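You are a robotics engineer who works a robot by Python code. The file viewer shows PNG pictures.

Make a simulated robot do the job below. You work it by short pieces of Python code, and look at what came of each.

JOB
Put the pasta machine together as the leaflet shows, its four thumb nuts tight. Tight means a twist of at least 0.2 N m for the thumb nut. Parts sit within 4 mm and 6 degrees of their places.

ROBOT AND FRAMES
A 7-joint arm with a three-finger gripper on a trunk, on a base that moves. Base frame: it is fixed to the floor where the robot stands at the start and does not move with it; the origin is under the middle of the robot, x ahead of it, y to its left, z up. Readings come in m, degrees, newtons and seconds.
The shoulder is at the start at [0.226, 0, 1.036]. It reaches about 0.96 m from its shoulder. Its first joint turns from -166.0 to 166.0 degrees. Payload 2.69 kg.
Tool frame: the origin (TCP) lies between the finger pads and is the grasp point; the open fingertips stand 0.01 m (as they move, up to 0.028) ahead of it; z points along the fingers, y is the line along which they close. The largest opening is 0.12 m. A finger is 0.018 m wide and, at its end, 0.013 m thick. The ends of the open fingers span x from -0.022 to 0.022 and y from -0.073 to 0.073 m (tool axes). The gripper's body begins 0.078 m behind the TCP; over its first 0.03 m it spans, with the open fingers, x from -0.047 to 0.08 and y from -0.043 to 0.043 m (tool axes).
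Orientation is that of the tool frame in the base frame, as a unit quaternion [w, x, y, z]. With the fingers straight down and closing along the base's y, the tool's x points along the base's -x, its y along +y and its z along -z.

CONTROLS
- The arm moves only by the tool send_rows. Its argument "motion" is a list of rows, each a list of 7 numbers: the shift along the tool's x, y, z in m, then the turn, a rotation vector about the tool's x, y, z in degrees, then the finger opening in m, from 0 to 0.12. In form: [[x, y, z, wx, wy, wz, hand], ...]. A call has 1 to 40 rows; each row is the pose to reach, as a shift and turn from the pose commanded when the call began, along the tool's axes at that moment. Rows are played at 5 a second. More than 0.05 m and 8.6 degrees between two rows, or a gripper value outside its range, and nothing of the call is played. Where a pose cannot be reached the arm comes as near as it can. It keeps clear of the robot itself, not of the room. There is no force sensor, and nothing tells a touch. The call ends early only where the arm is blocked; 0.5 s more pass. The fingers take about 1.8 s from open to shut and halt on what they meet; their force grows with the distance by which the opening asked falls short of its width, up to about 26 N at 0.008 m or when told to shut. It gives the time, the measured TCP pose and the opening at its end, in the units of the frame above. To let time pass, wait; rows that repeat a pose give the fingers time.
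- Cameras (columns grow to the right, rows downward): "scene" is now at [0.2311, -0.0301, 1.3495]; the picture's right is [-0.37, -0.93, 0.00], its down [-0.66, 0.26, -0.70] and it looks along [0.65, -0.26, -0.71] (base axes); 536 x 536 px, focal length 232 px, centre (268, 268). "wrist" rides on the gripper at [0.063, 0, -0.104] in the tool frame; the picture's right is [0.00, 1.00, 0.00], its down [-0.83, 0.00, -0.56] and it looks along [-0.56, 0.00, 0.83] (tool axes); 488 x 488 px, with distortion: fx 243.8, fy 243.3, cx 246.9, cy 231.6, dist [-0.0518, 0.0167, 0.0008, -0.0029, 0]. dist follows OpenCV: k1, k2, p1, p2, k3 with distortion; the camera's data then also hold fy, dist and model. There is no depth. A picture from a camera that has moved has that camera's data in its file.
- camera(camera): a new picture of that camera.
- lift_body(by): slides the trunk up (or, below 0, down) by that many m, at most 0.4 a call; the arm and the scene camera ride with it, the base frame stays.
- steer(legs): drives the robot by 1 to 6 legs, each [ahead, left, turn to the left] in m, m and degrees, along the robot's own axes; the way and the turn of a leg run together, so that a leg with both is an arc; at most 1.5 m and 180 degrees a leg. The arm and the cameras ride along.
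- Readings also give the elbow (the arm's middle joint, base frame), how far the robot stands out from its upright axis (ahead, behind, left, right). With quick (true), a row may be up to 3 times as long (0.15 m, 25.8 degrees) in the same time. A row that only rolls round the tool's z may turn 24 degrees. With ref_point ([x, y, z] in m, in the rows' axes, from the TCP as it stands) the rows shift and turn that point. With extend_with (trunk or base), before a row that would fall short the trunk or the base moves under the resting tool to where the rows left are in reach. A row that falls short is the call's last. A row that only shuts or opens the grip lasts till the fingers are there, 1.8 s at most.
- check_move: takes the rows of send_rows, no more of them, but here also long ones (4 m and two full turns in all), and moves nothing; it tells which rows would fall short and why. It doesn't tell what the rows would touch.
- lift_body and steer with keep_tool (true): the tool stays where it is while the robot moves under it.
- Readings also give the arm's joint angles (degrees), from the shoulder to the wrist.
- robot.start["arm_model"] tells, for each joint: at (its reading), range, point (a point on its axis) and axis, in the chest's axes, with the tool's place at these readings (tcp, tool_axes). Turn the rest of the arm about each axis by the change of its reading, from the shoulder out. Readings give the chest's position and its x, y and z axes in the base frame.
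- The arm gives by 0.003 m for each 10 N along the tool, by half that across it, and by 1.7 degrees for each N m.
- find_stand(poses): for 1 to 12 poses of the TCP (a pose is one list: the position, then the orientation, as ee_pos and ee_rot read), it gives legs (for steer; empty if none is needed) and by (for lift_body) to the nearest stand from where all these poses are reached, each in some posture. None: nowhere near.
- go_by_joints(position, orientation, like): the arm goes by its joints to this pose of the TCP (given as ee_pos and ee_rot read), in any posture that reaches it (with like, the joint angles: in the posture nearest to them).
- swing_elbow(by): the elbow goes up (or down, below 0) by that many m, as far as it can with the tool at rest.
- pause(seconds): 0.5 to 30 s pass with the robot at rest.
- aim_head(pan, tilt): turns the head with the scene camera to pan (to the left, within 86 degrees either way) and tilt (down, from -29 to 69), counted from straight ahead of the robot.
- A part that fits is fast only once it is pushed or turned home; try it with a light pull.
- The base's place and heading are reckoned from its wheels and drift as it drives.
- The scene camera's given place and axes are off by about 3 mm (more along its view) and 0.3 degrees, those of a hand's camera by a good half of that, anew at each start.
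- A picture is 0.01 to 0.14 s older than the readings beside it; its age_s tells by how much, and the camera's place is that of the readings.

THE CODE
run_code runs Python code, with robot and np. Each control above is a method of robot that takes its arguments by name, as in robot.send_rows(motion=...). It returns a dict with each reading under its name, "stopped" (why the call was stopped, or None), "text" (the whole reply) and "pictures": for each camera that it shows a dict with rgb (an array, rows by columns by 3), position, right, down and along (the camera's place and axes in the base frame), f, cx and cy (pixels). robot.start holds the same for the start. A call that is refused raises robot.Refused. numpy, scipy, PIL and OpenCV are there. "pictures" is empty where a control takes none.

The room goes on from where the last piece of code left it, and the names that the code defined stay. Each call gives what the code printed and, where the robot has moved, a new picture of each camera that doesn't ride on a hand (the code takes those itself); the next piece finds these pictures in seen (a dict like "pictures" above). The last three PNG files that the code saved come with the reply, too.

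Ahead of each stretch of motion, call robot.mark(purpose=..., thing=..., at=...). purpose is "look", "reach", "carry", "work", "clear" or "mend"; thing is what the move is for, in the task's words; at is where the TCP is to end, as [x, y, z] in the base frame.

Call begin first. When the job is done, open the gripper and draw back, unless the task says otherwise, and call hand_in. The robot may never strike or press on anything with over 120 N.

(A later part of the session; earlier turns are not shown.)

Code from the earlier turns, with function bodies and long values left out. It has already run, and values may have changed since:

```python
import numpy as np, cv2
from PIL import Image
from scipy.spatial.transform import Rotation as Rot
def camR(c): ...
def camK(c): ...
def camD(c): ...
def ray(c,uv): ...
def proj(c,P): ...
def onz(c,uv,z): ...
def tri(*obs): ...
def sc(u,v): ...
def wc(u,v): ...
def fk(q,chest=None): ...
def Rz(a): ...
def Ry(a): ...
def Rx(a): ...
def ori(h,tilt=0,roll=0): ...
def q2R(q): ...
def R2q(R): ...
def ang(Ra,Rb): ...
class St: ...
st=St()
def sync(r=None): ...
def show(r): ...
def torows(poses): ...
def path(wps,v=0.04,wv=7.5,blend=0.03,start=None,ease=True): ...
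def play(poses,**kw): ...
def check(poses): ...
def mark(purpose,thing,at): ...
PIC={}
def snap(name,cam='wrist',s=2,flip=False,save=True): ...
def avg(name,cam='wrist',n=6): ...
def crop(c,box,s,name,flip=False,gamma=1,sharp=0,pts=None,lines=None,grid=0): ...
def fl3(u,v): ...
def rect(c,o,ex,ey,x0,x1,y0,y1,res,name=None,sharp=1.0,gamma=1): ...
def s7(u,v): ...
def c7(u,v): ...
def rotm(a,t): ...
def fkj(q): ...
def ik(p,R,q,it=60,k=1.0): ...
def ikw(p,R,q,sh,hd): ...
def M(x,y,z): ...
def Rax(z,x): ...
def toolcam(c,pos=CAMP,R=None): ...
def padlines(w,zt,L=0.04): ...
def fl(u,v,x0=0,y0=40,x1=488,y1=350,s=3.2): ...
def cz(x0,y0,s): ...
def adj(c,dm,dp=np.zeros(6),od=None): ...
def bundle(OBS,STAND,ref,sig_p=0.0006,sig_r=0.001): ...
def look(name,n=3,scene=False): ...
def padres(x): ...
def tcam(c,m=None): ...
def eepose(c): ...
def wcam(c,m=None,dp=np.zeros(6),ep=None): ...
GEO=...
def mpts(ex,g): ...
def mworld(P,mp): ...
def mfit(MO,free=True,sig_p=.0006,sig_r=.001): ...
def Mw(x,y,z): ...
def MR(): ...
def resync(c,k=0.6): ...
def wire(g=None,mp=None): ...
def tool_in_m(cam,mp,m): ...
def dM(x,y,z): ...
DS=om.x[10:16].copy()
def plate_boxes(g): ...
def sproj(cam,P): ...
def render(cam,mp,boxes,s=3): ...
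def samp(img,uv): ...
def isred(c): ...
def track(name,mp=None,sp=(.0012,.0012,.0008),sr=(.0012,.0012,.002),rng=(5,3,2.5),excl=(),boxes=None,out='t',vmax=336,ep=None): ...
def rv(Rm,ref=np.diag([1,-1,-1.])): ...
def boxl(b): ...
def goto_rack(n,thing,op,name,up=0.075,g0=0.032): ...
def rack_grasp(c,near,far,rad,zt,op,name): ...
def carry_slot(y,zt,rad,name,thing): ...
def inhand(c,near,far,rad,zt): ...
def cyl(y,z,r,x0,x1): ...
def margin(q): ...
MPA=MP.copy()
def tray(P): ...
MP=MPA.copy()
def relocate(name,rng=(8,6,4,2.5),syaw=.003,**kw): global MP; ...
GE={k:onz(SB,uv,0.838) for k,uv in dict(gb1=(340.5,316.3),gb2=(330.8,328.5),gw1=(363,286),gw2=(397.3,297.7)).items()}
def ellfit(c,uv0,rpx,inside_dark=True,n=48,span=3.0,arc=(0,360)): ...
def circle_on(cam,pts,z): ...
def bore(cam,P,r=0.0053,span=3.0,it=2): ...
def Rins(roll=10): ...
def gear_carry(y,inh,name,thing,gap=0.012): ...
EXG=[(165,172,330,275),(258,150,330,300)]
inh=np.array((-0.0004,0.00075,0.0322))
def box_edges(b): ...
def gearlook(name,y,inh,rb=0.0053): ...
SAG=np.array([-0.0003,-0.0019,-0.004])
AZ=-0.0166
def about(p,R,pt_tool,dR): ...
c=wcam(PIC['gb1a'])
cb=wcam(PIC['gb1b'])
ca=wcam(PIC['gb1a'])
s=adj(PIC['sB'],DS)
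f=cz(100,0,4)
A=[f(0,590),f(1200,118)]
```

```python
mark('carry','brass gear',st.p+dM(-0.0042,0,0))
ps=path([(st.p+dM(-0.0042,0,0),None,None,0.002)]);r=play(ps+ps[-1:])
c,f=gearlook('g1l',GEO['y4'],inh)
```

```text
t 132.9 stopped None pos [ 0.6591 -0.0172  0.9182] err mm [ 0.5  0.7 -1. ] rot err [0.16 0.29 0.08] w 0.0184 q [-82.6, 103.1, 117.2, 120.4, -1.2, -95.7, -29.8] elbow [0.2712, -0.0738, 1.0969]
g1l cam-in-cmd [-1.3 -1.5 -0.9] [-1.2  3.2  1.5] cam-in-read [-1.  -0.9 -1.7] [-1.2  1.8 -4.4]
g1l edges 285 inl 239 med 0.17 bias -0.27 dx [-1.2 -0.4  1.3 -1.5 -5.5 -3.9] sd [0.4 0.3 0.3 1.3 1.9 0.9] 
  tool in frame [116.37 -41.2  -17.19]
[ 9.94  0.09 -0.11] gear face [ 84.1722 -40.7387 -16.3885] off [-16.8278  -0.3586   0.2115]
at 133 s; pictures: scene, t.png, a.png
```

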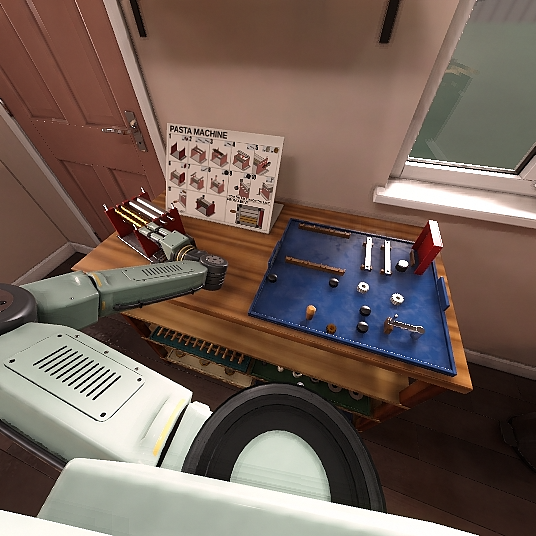

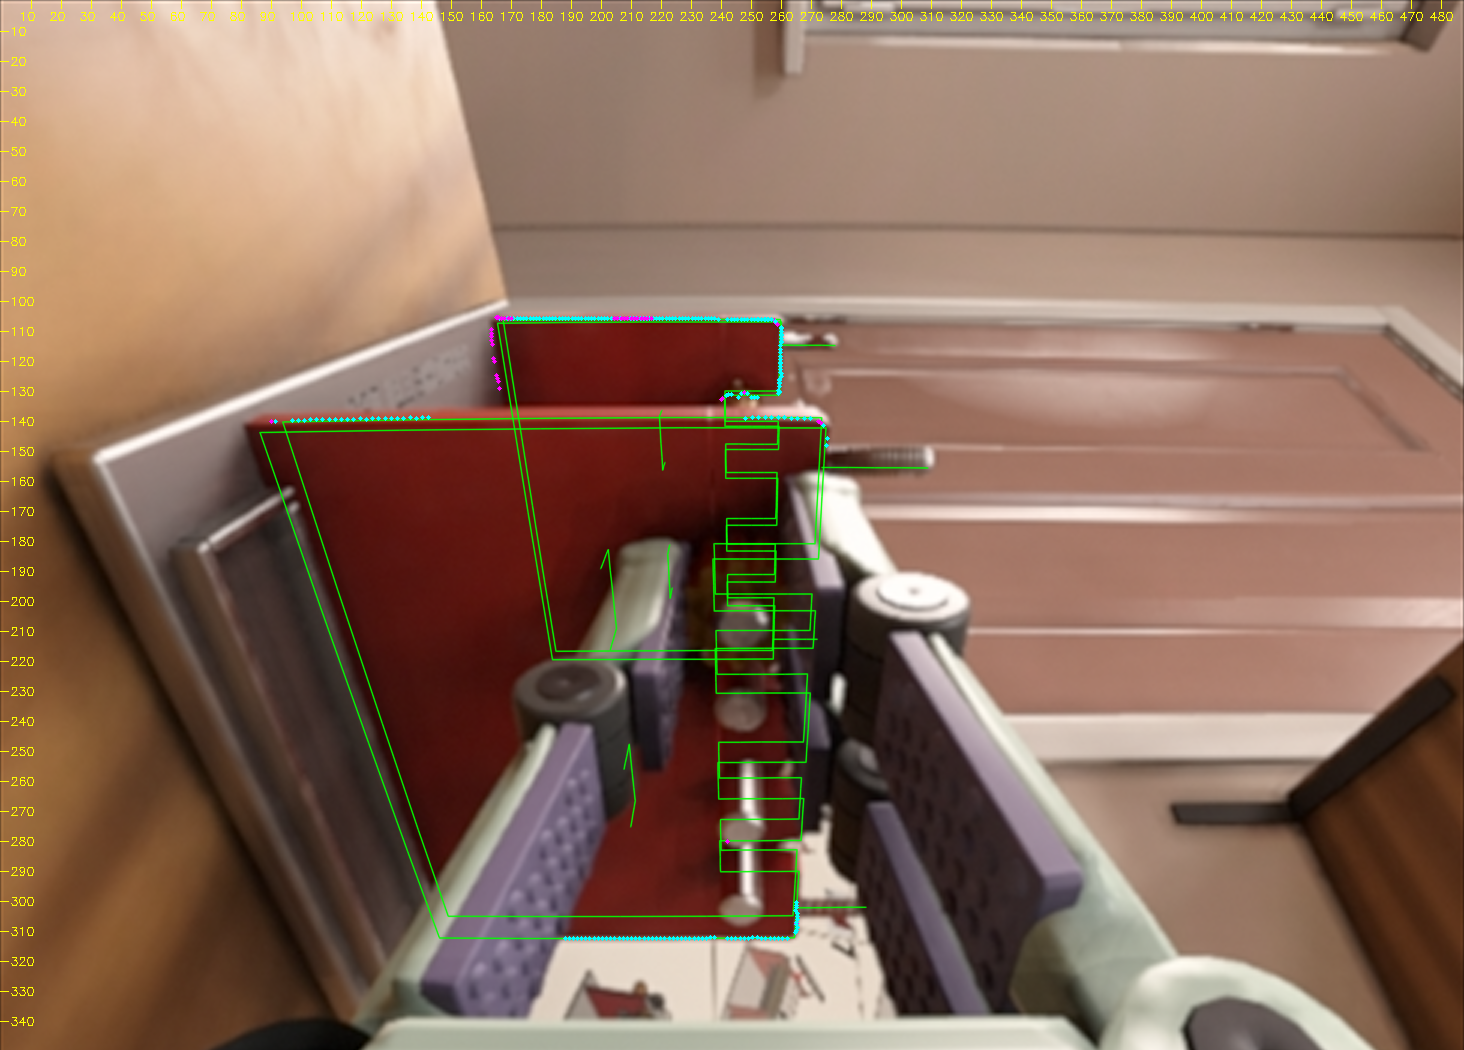

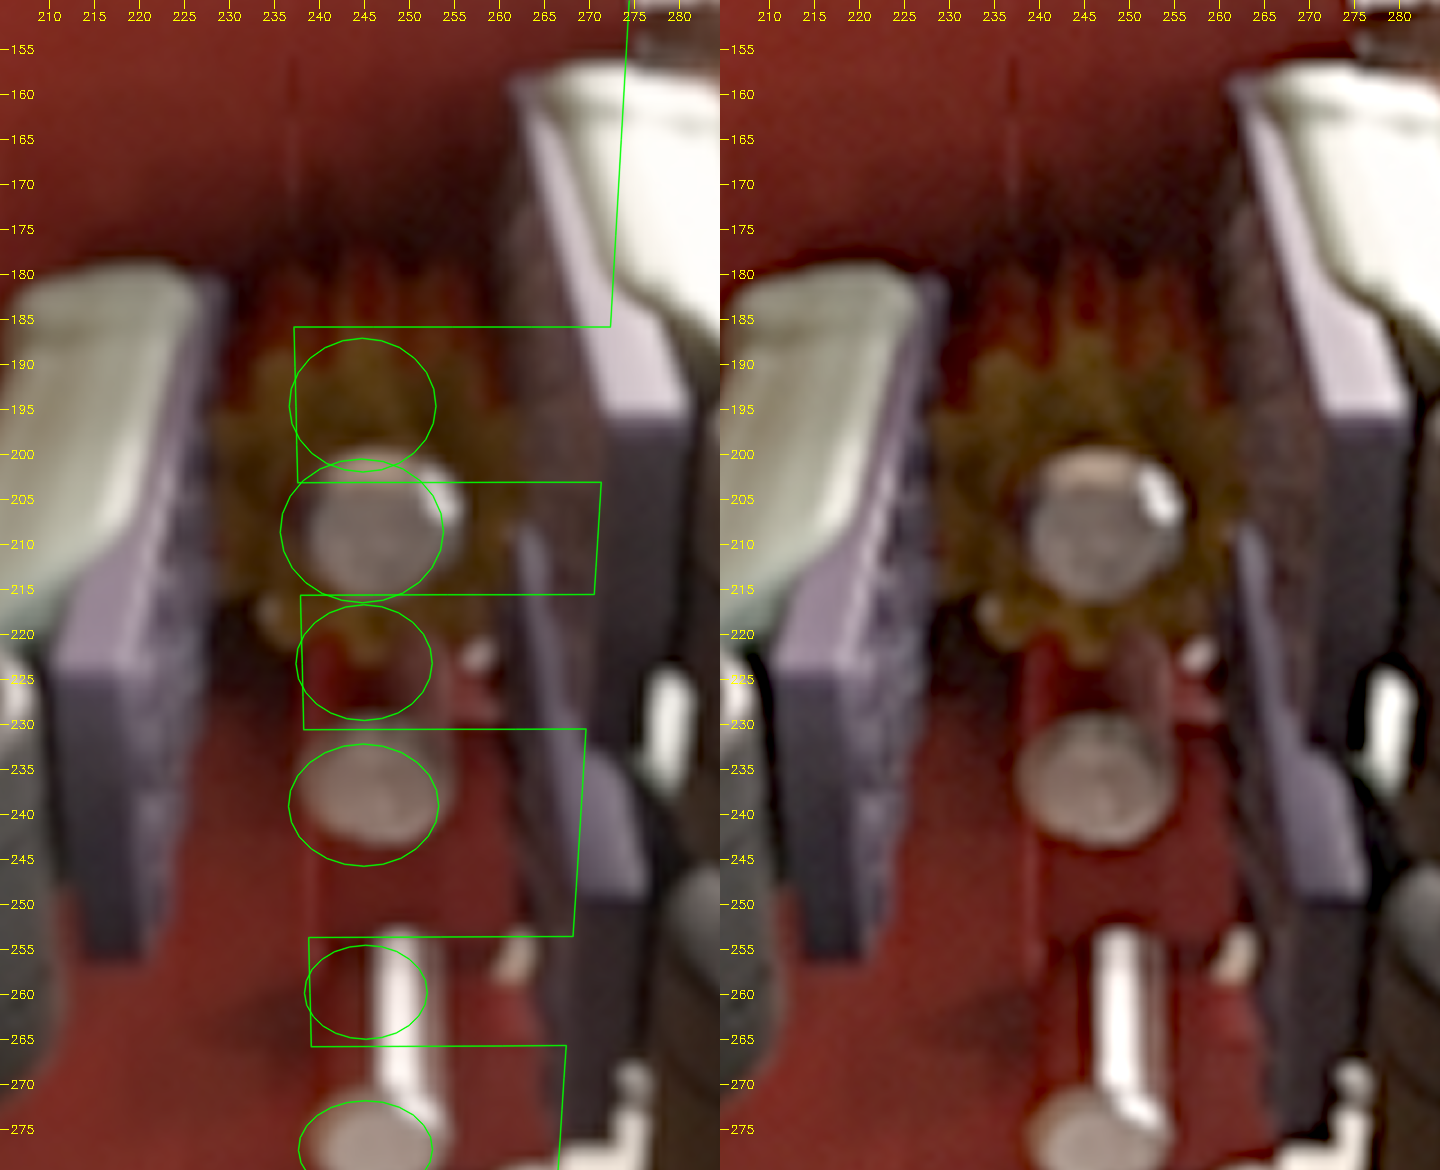

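```python
REF4=(st.p.copy(),st.R.copy(),f.copy());print(MR().T@(st.p-MP[:3])*1000, PIC['g1l']['pm']*1000)
GE['gb2']=np.array([0.4843,-0.5235,0.8385])
def gear_next(key,h,g,thing,name,gopen=0.03,offx=0):
    mark('clear',thing,st.p+dM(0.035,0,0))
    p0=st.p.copy();R=ori(h);tgt=np.r_[GE[key][:2],0.880]+R@np.array([offx,0,0])
    r=play([(st.p,st.R,gopen)])
    ps=path([(p0+dM(0.028,0,0),st.R,gopen,0.015)],ease=False)
    mark('reach',thing,np.r_[tgt[:2],0.858])
    ps=path([(p0+dM(0.03,0,0),st.R,gopen,0.018),(p0+dM(0.07,0,0.015),st.R,gopen,0.04),(tgt+[0,0,0.065],R,g,0.045),(tgt,R,g,0.025)],blend=0.03);print(len(ps))
    r=check(ps)
    if 'every row is in reach' not in r['text']: return
    r=play(ps+ps[-1:])
    return look(name)
c=gear_next('gb2',-32,0.031,'brass gear','gb2a',offx=-0.001)
cam=wcam(c);P,rr,m=bore(cam,GE['gb2']);print(P,rr,m,'in tool',(P-eepose(c)[0])@eepose(c)[1]*1000)
crop(cam,(170,110,330,270),6,'a',grid=10,gamma=0.7,pts=[P])
```

```text
[113.5  -41.48 -13.75] [116.37   -41.1991 -17.1946]
t 133.5 stopped None pos [ 0.6589 -0.017   0.9179] err mm [ 0.3  0.9 -1.3] rot err [-0.24  0.06  0.08] w 0.0304 q [-82.8, 103.1, 116.9, 120.5, -1.6, -95.4, -29.8] elbow [0.2682, -0.0779, 1.1001]
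19
every row is in reach
t 137.7 stopped None pos [ 0.4849 -0.5225  0.8786] err mm [-0.2  1.5 -1.4] rot err [0.03 0.11 0.06] w 0.0304 q [-52.4, 100.5, 78.5, 139.7, -105.5, -89.3, -56.1] elbow [0.4402, -0.1635, 1.1127]
gb2a cam-in-cmd [ 0.2 -0.1  2.1] [-0.2  0.5 -6.4] cam-in-read [-0.6 -1.2  0.8] [-0.7 -1.4 -5.3]
[ 0.4839 -0.5233  0.8385] 0.00518819053150346 0.07552782713038084 in tool [ 0.7372 -1.3021 39.7957]
at 138 s; pictures: scene, a.png
```

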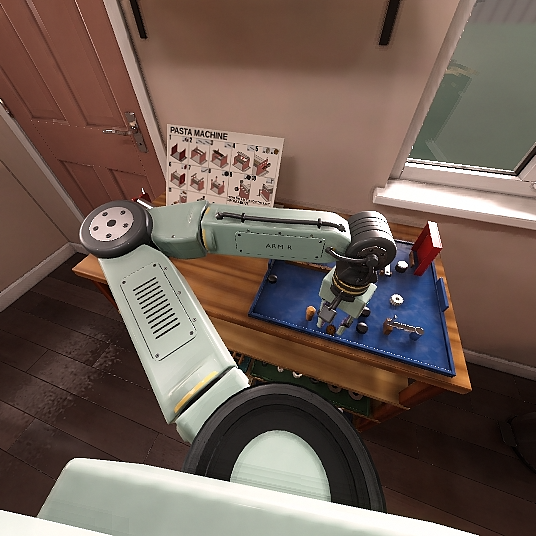

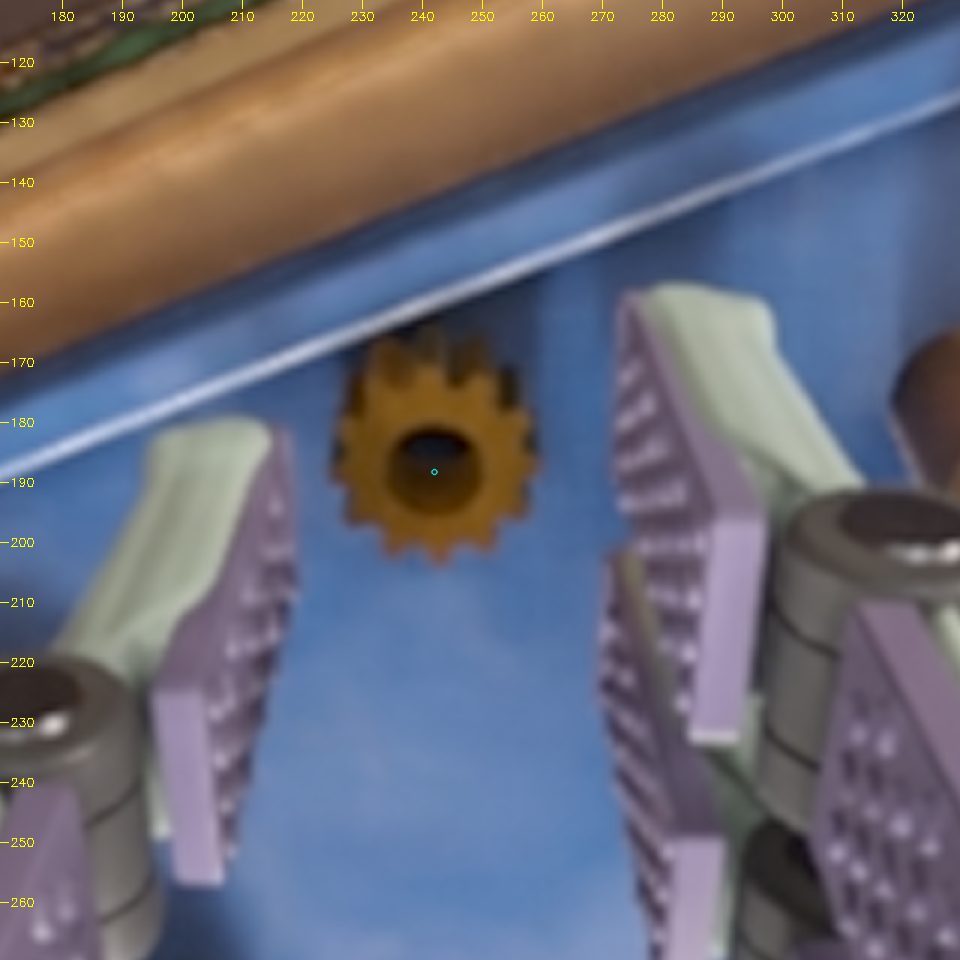

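```python
def gear_grab(c,P,name,ztop=0.0195,xt=-0.0002,rb=0.0053):
    ep=eepose(c);t=(P-ep[0])@ep[1];d=t-np.array([xt,0.00075,ztop]);print('move',d*1000)
    tg=st.p+ep[1]@d
    ps=path([(st.p+ep[1]@(d*[1,1,0.4]),None,None,0.008),(tg,None,None,0.007)],blend=0.004)
    r=play(ps+ps[-1:]+[(tg,st.R,0.0)])
    c=look(name);cam=wcam(c);P2,rr,m=bore(cam,np.r_[(eepose(c)[0]+eepose(c)[1]@np.array([xt,0.00075,ztop]))[:2],P[2]],r=rb);t=(P2-eepose(c)[0])@eepose(c)[1];print(P2,rr,m,'in tool',t*1000)
    crop(cam,(190,140,310,260),8,'a',grid=10,gamma=0.7,pts=[P2]);return t
t=gear_grab(c,P,'gb2b',ztop=0.0218,xt=0.0003)
```

```text
move [ 0.4372 -2.0521 17.9957]
t 139.7 stopped None pos [ 0.4841 -0.5249  0.8647] err mm [0.4 0.6 2.7] rot err [-0.08  0.14  0.06] w 0.0186 q [-52.0, 100.4, 80.9, 140.1, -103.7, -87.7, -56.5] elbow [0.4387, -0.1637, 1.1025]
gb2b cam-in-cmd [ 0.2  0.2 -1.4] [ 1.3  1.  -4.4] cam-in-read [ 0.3 -0.8  1.4] [-1.2 -0.4 -3.4]
[ 0.4842 -0.5236  0.8385] 0.005298144592850622 0.08629500201014391 in tool [ 0.3696  0.9033 25.5935]
at 140 s; pictures: scene, a.png
```

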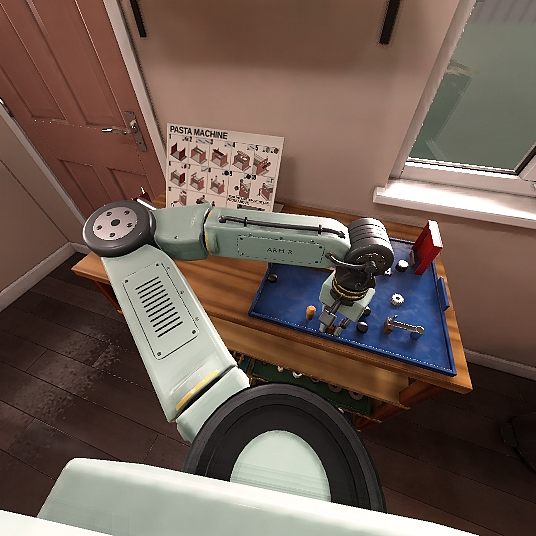

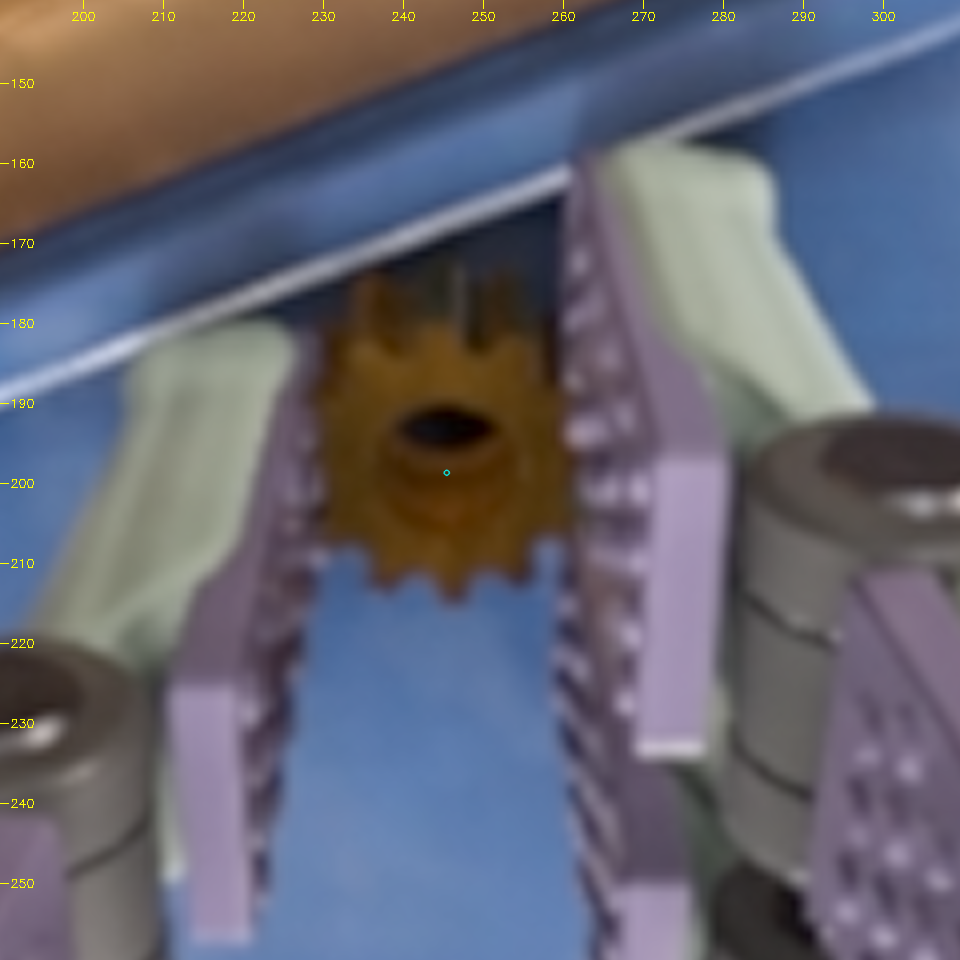

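```python
u=np.array([np.cos(np.radians(-10)),np.sin(np.radians(-10)),0])
p1=st.p+u*0.007+[0,0,0.0028];p2=st.p+u*0.007+[0,0,-0.0045]
mark('mend','brass gear',p2)
ps=path([(st.p+u*0.002+[0,0,0.0028],None,None,0.003),(p1,None,None,0.004)],blend=0.002)
r=play(ps+[(p1,st.R,0.027)]+path([(p2,None,None,0.004)],start=(p1,st.R,0.027))+[(p2,st.R,0.027),(p2,st.R,0.0)])
c=look('gb2c');cam=wcam(c);ep=eepose(c)
P2,rr,m=bore(cam,np.r_[(ep[0]+ep[1]@np.array([0,0.00075,0.02]))[:2],0.8385]);t=(P2-ep[0])@ep[1];print(P2,rr,m,'in tool',t*1000)
crop(cam,(190,140,310,260),8,'a',grid=10,gamma=0.7,pts=[P2])
```

```text
t 142.5 stopped None pos [ 0.4899 -0.5262  0.856 ] err mm [-0.7  0.6 -1.5] rot err [-0.05  0.25  0.06] w 0.0186 q [-51.4, 99.8, 82.4, 139.3, -102.3, -87.4, -56.1] elbow [0.4432, -0.1688, 1.1021]
gb2c cam-in-cmd [ 0.  -0.8  1.6] [ 1.6  2.2 -7.5] cam-in-read [-0.5 -1.1  0.3] [-1.4 -1.1 -6.4]
[ 0.4907 -0.5255  0.8385] 0.005277043246067086 0.08086014027896843 in tool [-0.1207  0.8152 17.443 ]
at 143 s; pictures: scene, a.png
```

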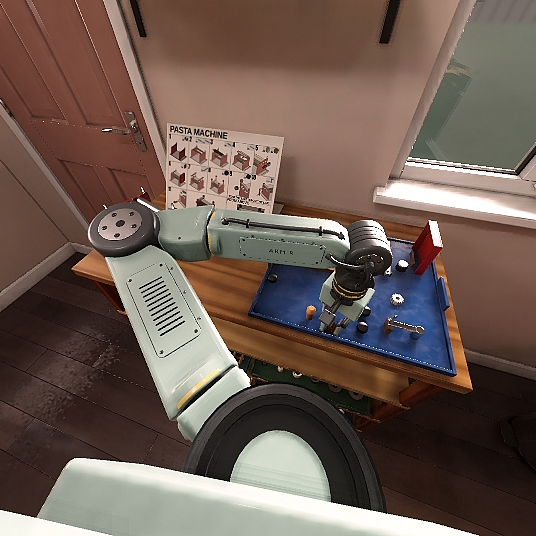

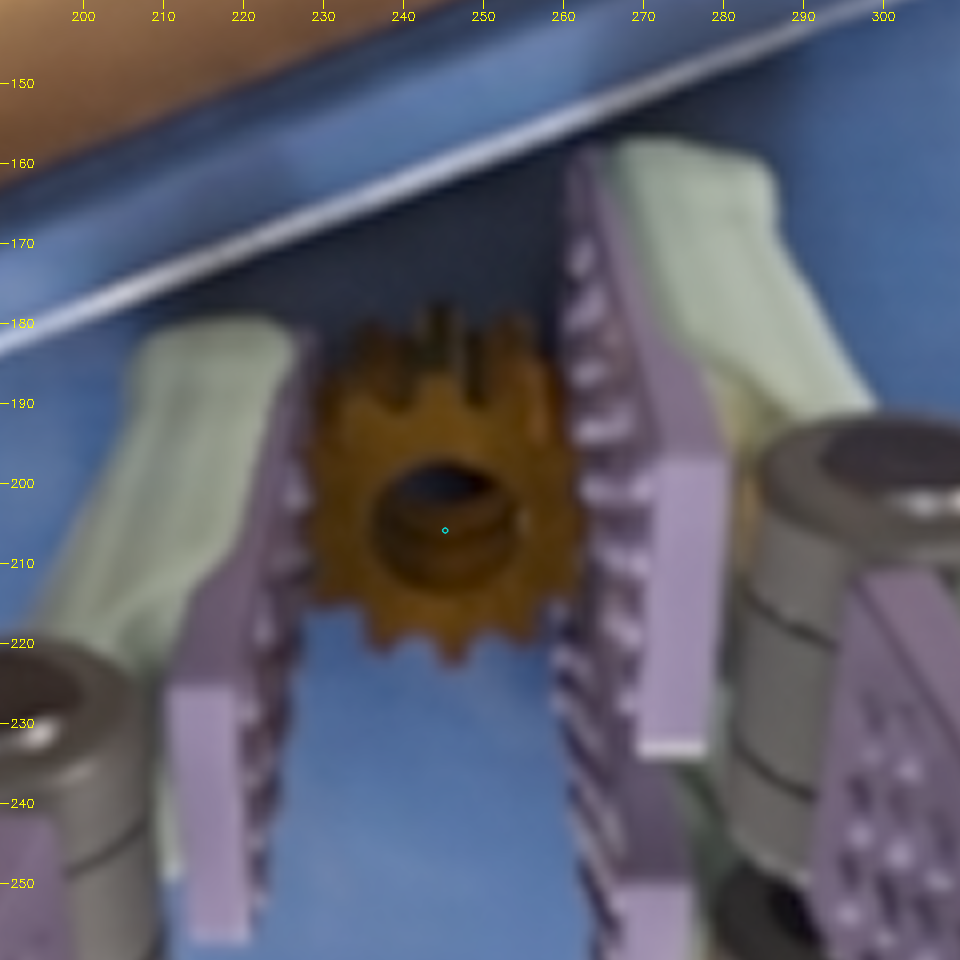

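```python
inh2=np.array([-0.0002,0.0008,0.0312])
for k in ['g1a','g1b','g1c','g1d','g1e','g1f','g1g','g1h','g1i','g1j','g1k','g1l']:
    if 'pm' in PIC[k]: print(k,PIC[k]['pm']*1000)
ims=[]
for k in ['g1a','g1c','g1l']:
    cam=PIC[k]['cam']
    b=rect(cam,Mw(0.101,0,AZ),dM(0,1,0),np.array([0,0,1.]),-0.055,0.055,-0.015,0.015,0.0001,gamma=0.6,sharp=0.8)
    for kk in('y1','y2','y3','y4'): cv2.circle(b,(int((GEO[kk]+0.055)/0.0001),150),50,(0,255,0),1,cv2.LINE_AA)
    ims.append(b)
Image.fromarray(np.vstack(ims)).save('a.png')
c=PIC['top1'];print(c.keys())
cam=c.get('cam',None)
if cam is not None:
    b=rect(cam,mworld([0,0,AZ],MPA)[0],Rz(np.degrees(MPA[3]))[:,0],Rz(np.degrees(MPA[3]))[:,1],-0.12,0.12,-0.08,0.08,0.0002,gamma=0.7)
    for x in(-0.101,0.101): cv2.line(b,(int((x+0.12)/0.0002),0),(int((x+0.12)/0.0002),800),(0,255,0),1)
    Image.fromarray(b).save('b.png')
```

```text
g1a [147.9347 -38.3968 -21.2711]
g1b [137.5694 -43.1529 -16.0373]
g1c [135.3696 -41.3849 -17.4096]
g1d [129.0801 -41.3476 -17.2069]
g1e [115.8968 -41.0953 -17.1262]
g1f [115.3276 -40.9875 -17.3697]
g1g [119.2678 -41.1982 -17.2971]
g1h [115.5331 -40.9181 -17.1796]
g1i [115.8259 -41.0151 -17.3583]
g1j [119.8706 -40.9824 -17.289 ]
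g1k [119.9205 -40.9982 -17.2759]
g1l [116.37   -41.1991 -17.1946]
dict_keys(['position', 'right', 'down', 'along', 'f', 'cx', 'cy', 'fy', 'dist', 'model', 'age_s', 'rgb', 'ee_p', 'ee_R', 'f32', 'cmd_p', 'cmd_R', 'w', 'q', 'chest', 'chax', 'cam', 'pm', 'Rm'])
at 143 s; pictures: a.png, b.png
```

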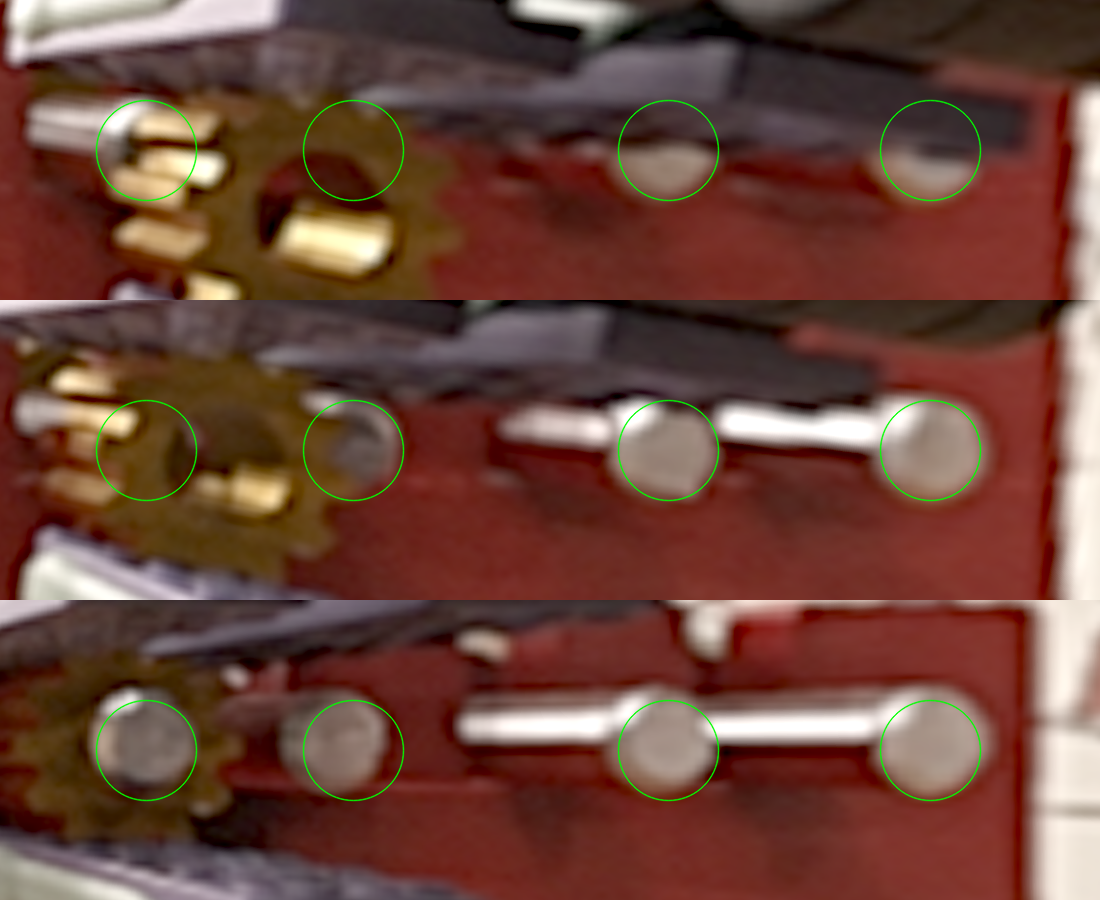

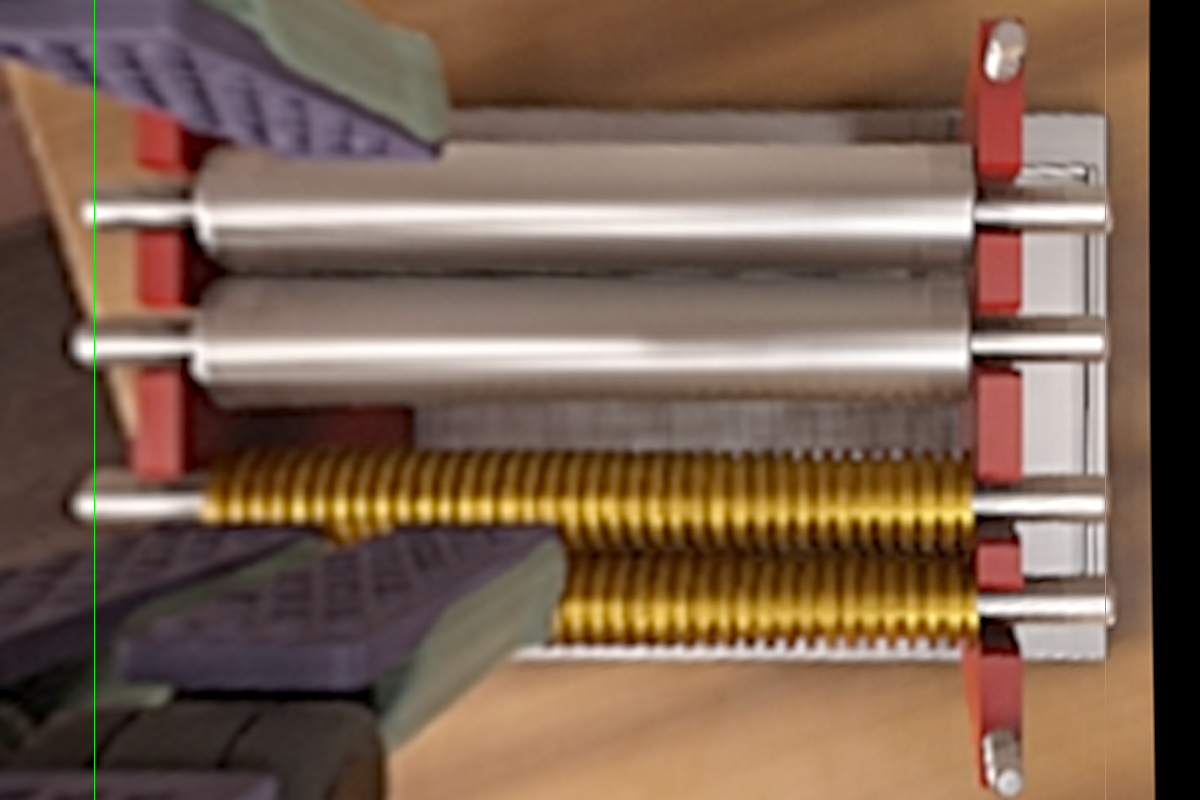

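```python
YT={'y4':-0.0406,'y3':-0.0206,'y2':0.0117,'y1':0.0380}
COFF=np.array([-0.001,-0.0008,0.0036])
def gear_carry(y,inh,name,thing,gap=0.008,roll=6):
    Rt=Rins(roll);tgt=Mw(0.101+gap,y,AZ)-Rt@np.array(inh)+dM(*COFF)
    mark('carry',thing,Mw(0.084,y,AZ)-Rt@np.array(inh))
    XM=MR()[:,0]
    Rmid=st.R@Rot.from_rotvec(Rot.from_matrix(st.R.T@Rt).as_rotvec()*0.08).as_matrix()
    ps=path([(st.p+[0,0,0.085],Rmid,None,0.03),(tgt+XM*0.05+[0,0,0.012],Rt,None,0.045),(tgt+XM*0.018,Rt,None,0.02),(tgt,Rt,None,0.008)],blend=0.04);print(len(ps))
    r=check(ps)
    if 'every row is in reach' not in r['text']: return
    r=play(ps+ps[-1:]*2)
def gearlook(name,y,inh,roll=6,new=True):
    c=look(name) if new else PIC[name]
    ep=eepose(c);ep=(ep[0]+SAG,ep[1])
    pm,Rm=track(name,sp=(.003,.003,.003),sr=(.003,.003,.004),rng=(4,3,2.5),excl=EXG,ep=ep,out=None);inh=np.array(inh)
    f=pm+Rm@inh;print(rv(Rm,MR().T@Rins(roll)),'gear face',f*1000,'off',(f-[0.101,y,AZ])*1000)
    cam=c['cam']
    b=rect(cam,Mw(0.101,0,AZ),dM(0,1,0),np.array([0,0,1.]),-0.08,0.08,-0.025,0.025,0.000125,gamma=0.6,sharp=0.8)
    for kk in YT: cv2.circle(b,(int((YT[kk]+0.08)/0.000125),200),40,(0,255,0),1,cv2.LINE_AA)
    d=crop(cam,(120,90,376,330),5,None,grid=10,gamma=0.7,lines=wire()[1:2])
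    Image.fromarray(np.vstack([b,d[:900]])).save('a.png');return c,f
gear_carry(YT['y3'],inh2,'g2a','brass gear',roll=6)
c,f=gearlook('g2a',YT['y3'],inh2)
```

```text
19
every row is in reach
t 146.8 stopped None pos [ 0.6626 -0.049   0.9182] err mm [-1.2  0.9 -1. ] rot err [ 0.09  0.08 -0.04] w 0.0186 q [-76.0, 108.6, 121.9, 122.4, -7.4, -99.8, -30.9] elbow [0.3067, -0.0956, 1.1328]
g2a cam-in-cmd [ 0.2 -2.7 -0.2] [ 1.1 -0.4 -3.1] cam-in-read [-1.2 -1.6 -0.4] [ 1.9  0.2 -5.1]
g2a edges 314 inl 279 med 0.18 bias -0.1 dx [ 1.1 -1.   0.4 -1.  -4.6 -0.5] sd [0.4 0.4 0.2 1.6 1.7 1. ] 
  tool in frame [141.51 -20.54 -18.6 ]
[ 0.12  0.06 -0.07] gear face [110.3093 -20.221  -17.7926] off [ 9.3093  0.379  -1.1926]
at 147 s; pictures: scene, a.png
```

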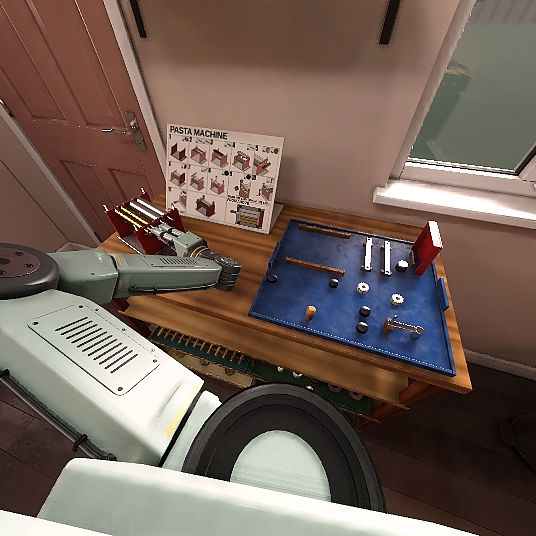

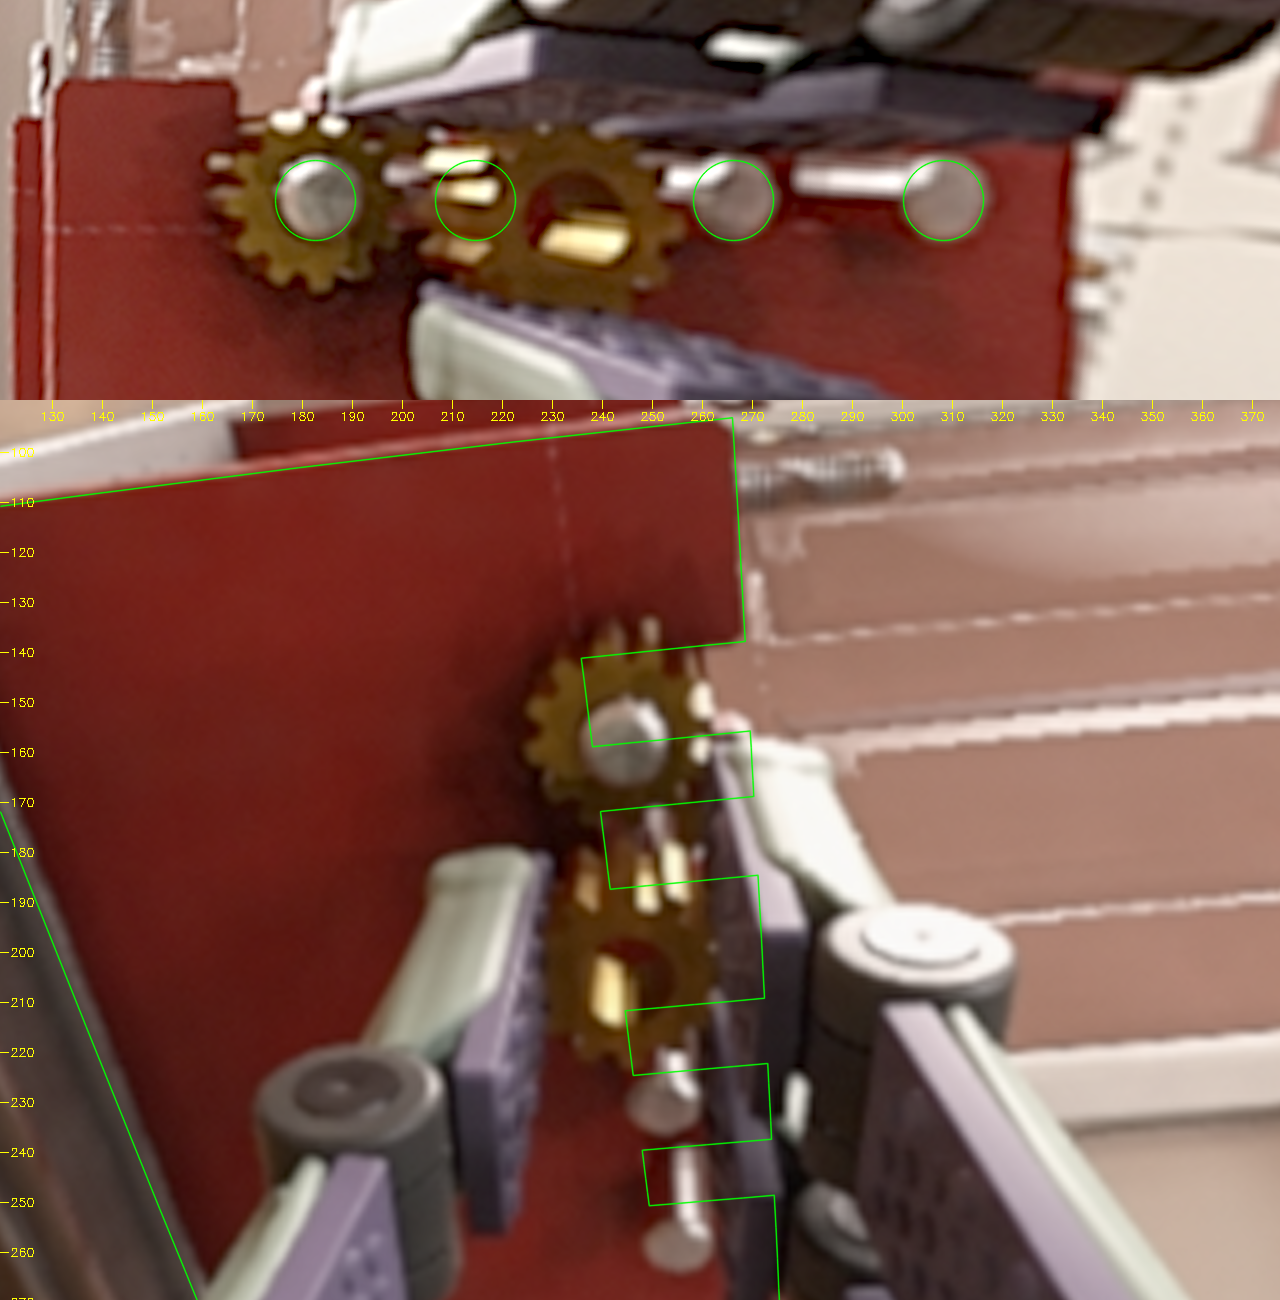

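```python
def nudge(x,y,z,v=0.003,hold=1):
    ps=path([(st.p+dM(x,y,z)*0.001,None,None,v)]);return play(ps+ps[-1:]*hold)
nudge(-7.3,-0.3,1.35,v=0.004)
c,f=gearlook('g2b',YT['y3'],inh2)
```

```text
t 147.7 stopped None pos [ 0.6671 -0.0418  0.9185] err mm [ 0.1  1.5 -2.1] rot err [ 0.09  0.08 -0.04] w 0.0186 q [-76.1, 108.5, 121.8, 121.2, -7.4, -98.6, -30.7] elbow [0.3068, -0.0911, 1.1319]
g2b cam-in-cmd [-1.1 -2.4  0.2] [ 1.9 -2.7 -2.9] cam-in-read [-1.6 -0.4 -1.2] [ 2.6 -2.1 -4.9]
g2b edges 327 inl 293 med 0.16 bias -0.24 dx [ 0.6 -1.7  0.5  0.8 -4.5  1.1] sd [0.4 0.4 0.2 1.5 1.7 1. ] 
  tool in frame [134.26 -19.84 -17.59]
[ 0.06  0.12 -0.04] gear face [103.0604 -19.5352 -16.7485] off [ 2.0604  1.0648 -0.1485]
at 148 s; pictures: scene, a.png
```

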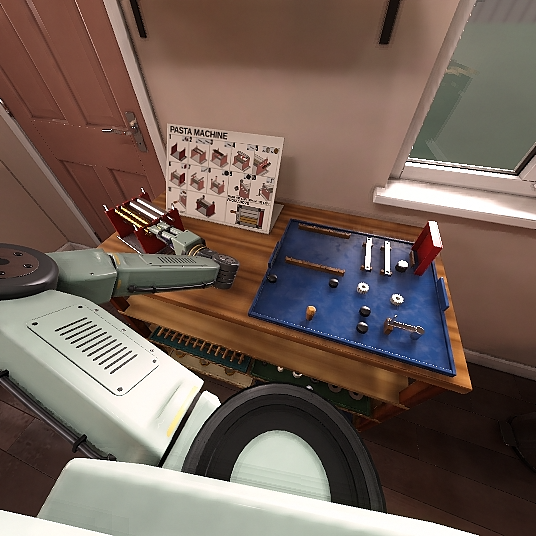

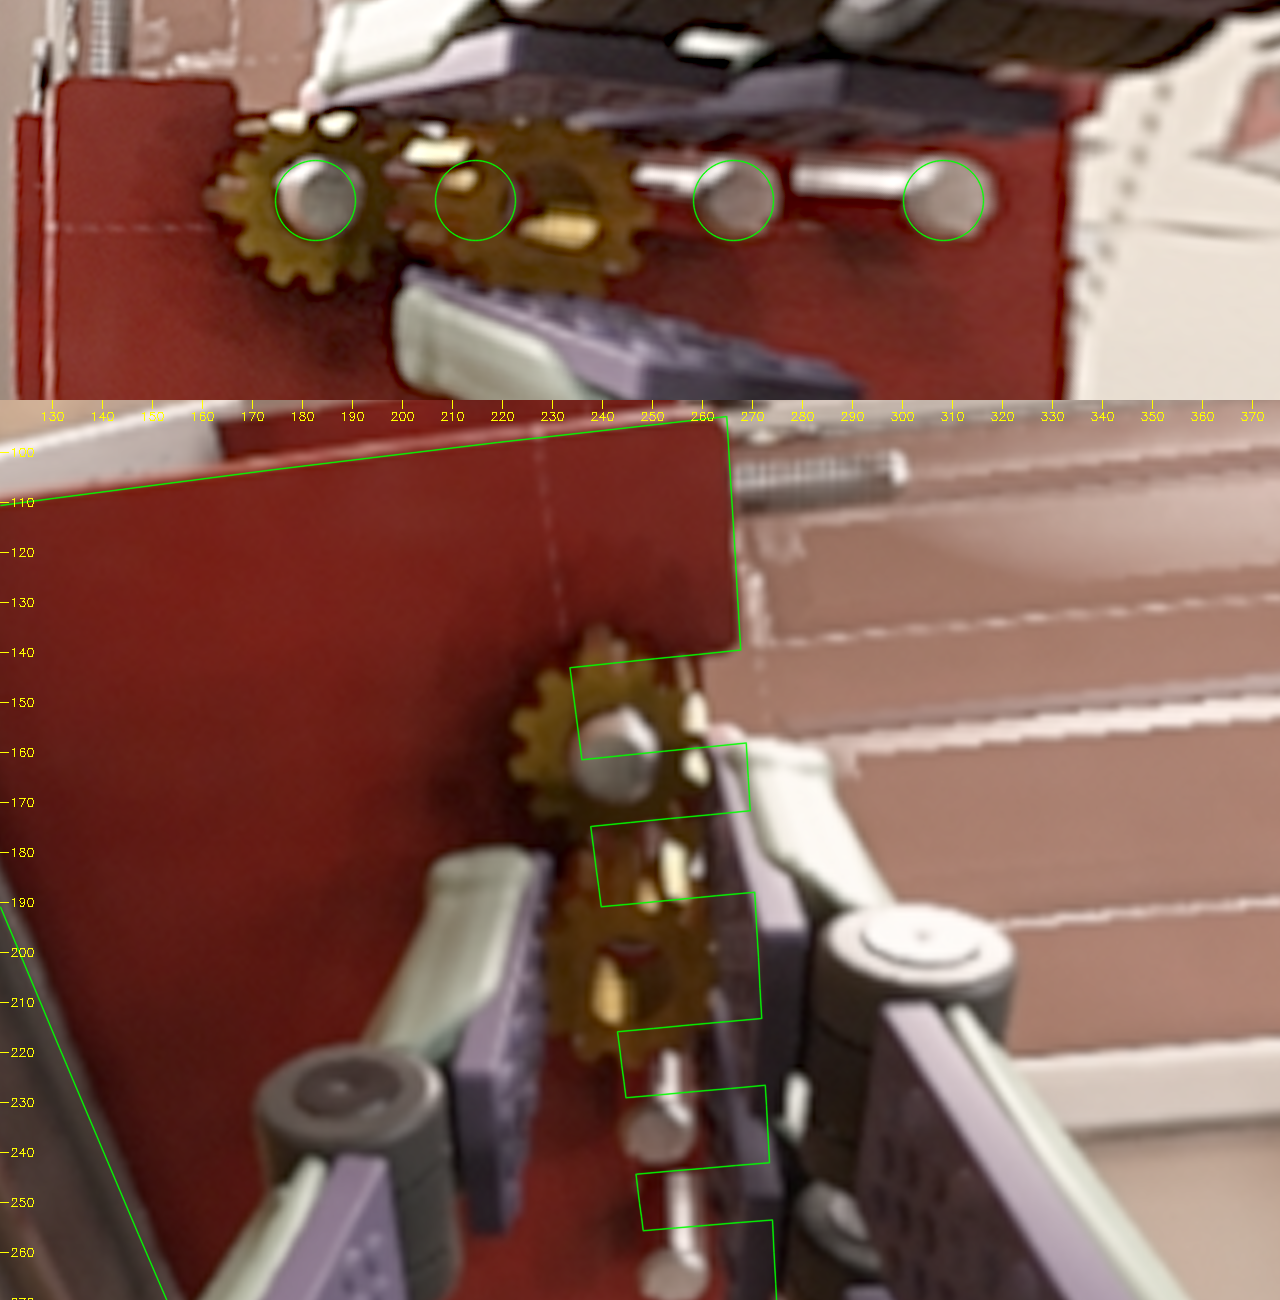

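```python
ps=path([(st.p+dM(-0.001,-0.0003,0.0004),None,None,0.001),(st.p+dM(-0.0065,-0.0003,0.0004),None,None,0.0017)],blend=0.0005);r=play(ps+ps[-1:])
c,f=gearlook('g2c',YT['y3'],inh2)
```

```text
t 149.2 stopped None pos [ 0.6701 -0.038   0.9199] err mm [ 0.2 -0.5 -1.1] rot err [-0.13  0.23 -0.12] w 0.0186 q [-78.1, 106.1, 119.2, 120.5, -5.2, -97.7, -27.2] elbow [0.2973, -0.0879, 1.1157]
g2c cam-in-cmd [ 1.4 -1.1  0.3] [ 3.8 -4.3 -2.7] cam-in-read [ 1.7 -0.6  0.5] [ 0.2 -1.8 -5.1]
g2c edges 326 inl 304 med 0.15 bias 0.04 dx [ 1.5 -0.8  0.5 -1.  -5.1  0. ] sd [0.4 0.4 0.2 1.5 1.6 0.9] 
  tool in frame [127.46 -20.27 -16.11]
[ 0.12 -0.15 -0.19] gear face [ 96.2632 -19.8841 -15.4152] off [-4.7368  0.7159  1.1848]
at 149 s; pictures: scene, a.png
```

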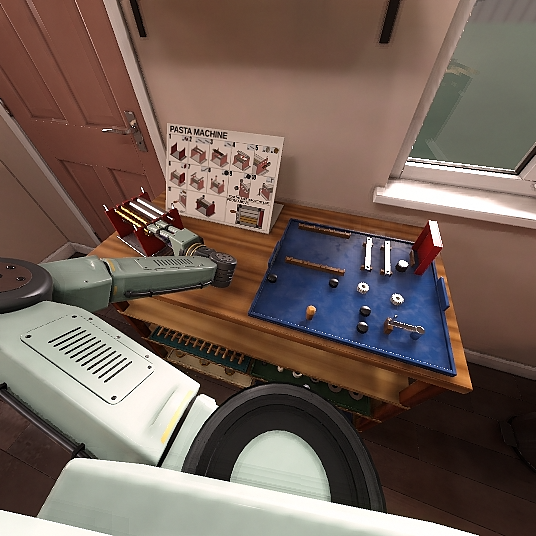

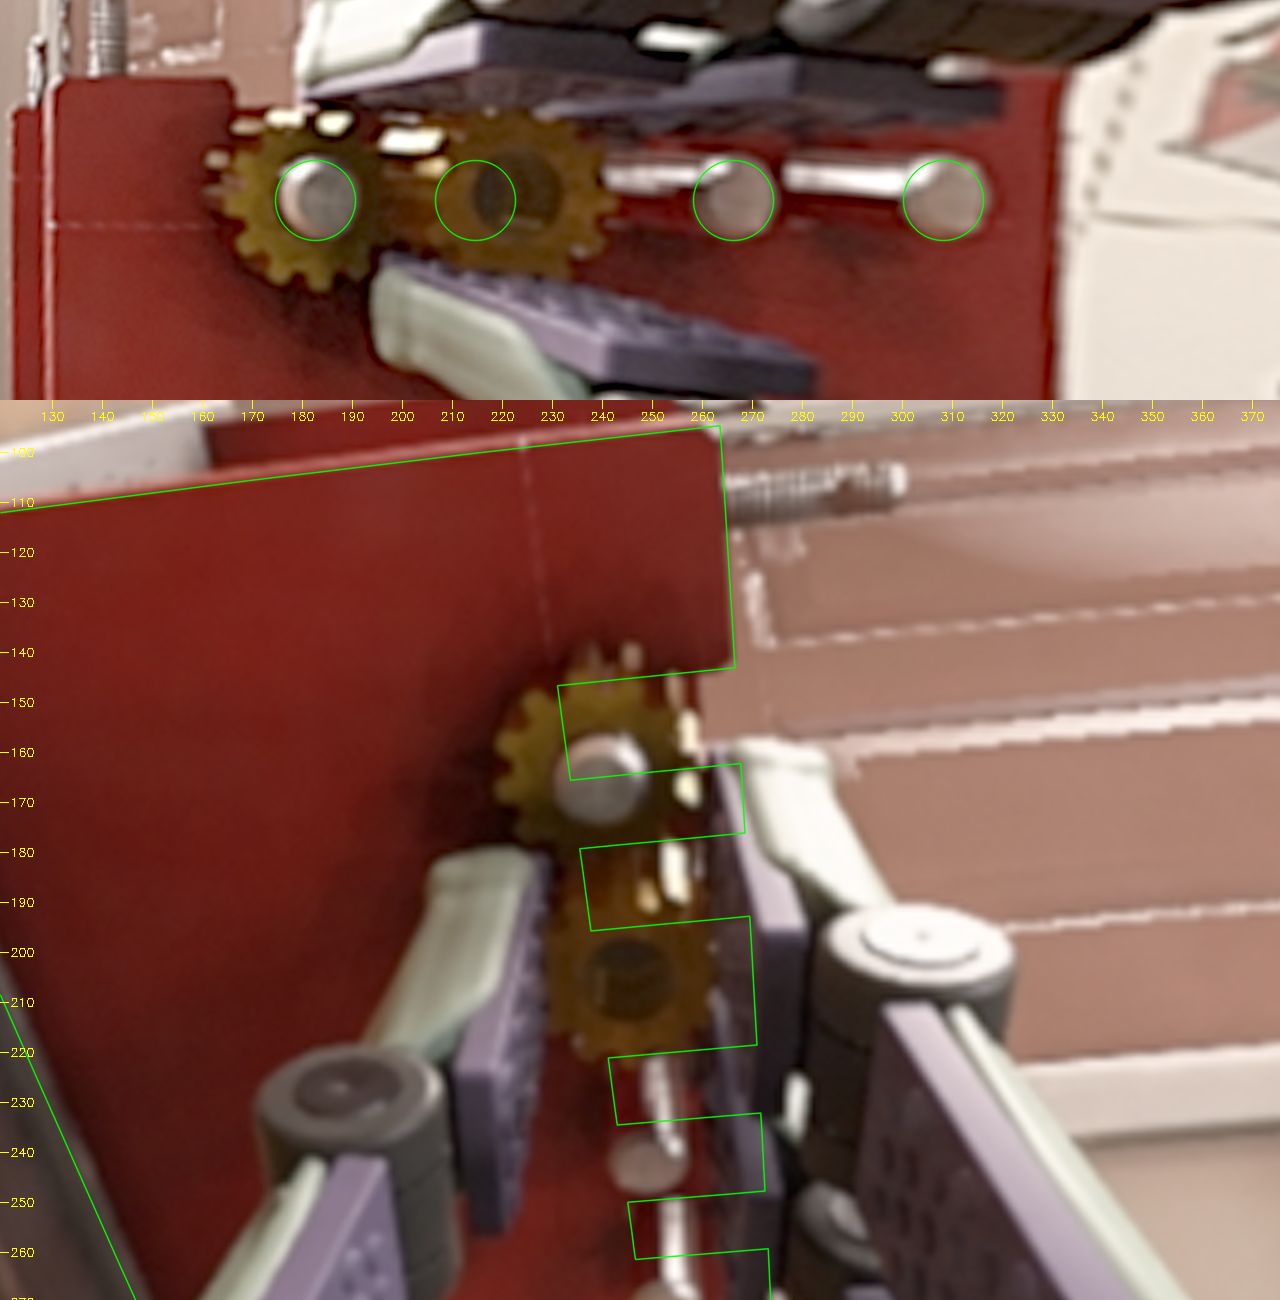

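```python
ps=path([(st.p+dM(-0.003,0,-0.0006),None,None,0.003),(st.p+dM(-0.0122,0,-0.0006),None,None,0.003)],blend=0.001);r=play(ps+ps[-1:])
c,f=gearlook('g2d',YT['y3'],inh2)
```

```text
t 150.7 stopped None pos [ 0.6763 -0.0262  0.9196] err mm [ 0.6  0.5 -0.8] rot err [ 0.03  0.19 -0.13] w 0.0186 q [-78.2, 105.8, 119.3, 118.5, -4.9, -95.9, -27.0] elbow [0.2988, -0.0853, 1.1143]
g2d cam-in-cmd [-1.4 -1.   0.9] [ 0.7 -2.6 -2.2] cam-in-read [-1.2 -0.6 -0. ] [-0.1 -0.2 -5.3]
g2d edges 316 inl 291 med 0.15 bias -0.02 dx [ 0.2 -1.   0.2 -1.  -5.3  0.7] sd [0.3 0.3 0.2 1.5 1.7 0.9] 
  tool in frame [115.09 -20.12 -16.82]
[ 0.1   0.02 -0.11] gear face [ 83.8917 -19.7754 -16.0296] off [-17.1083   0.8246   0.5704]
at 151 s; pictures: scene, a.png
```

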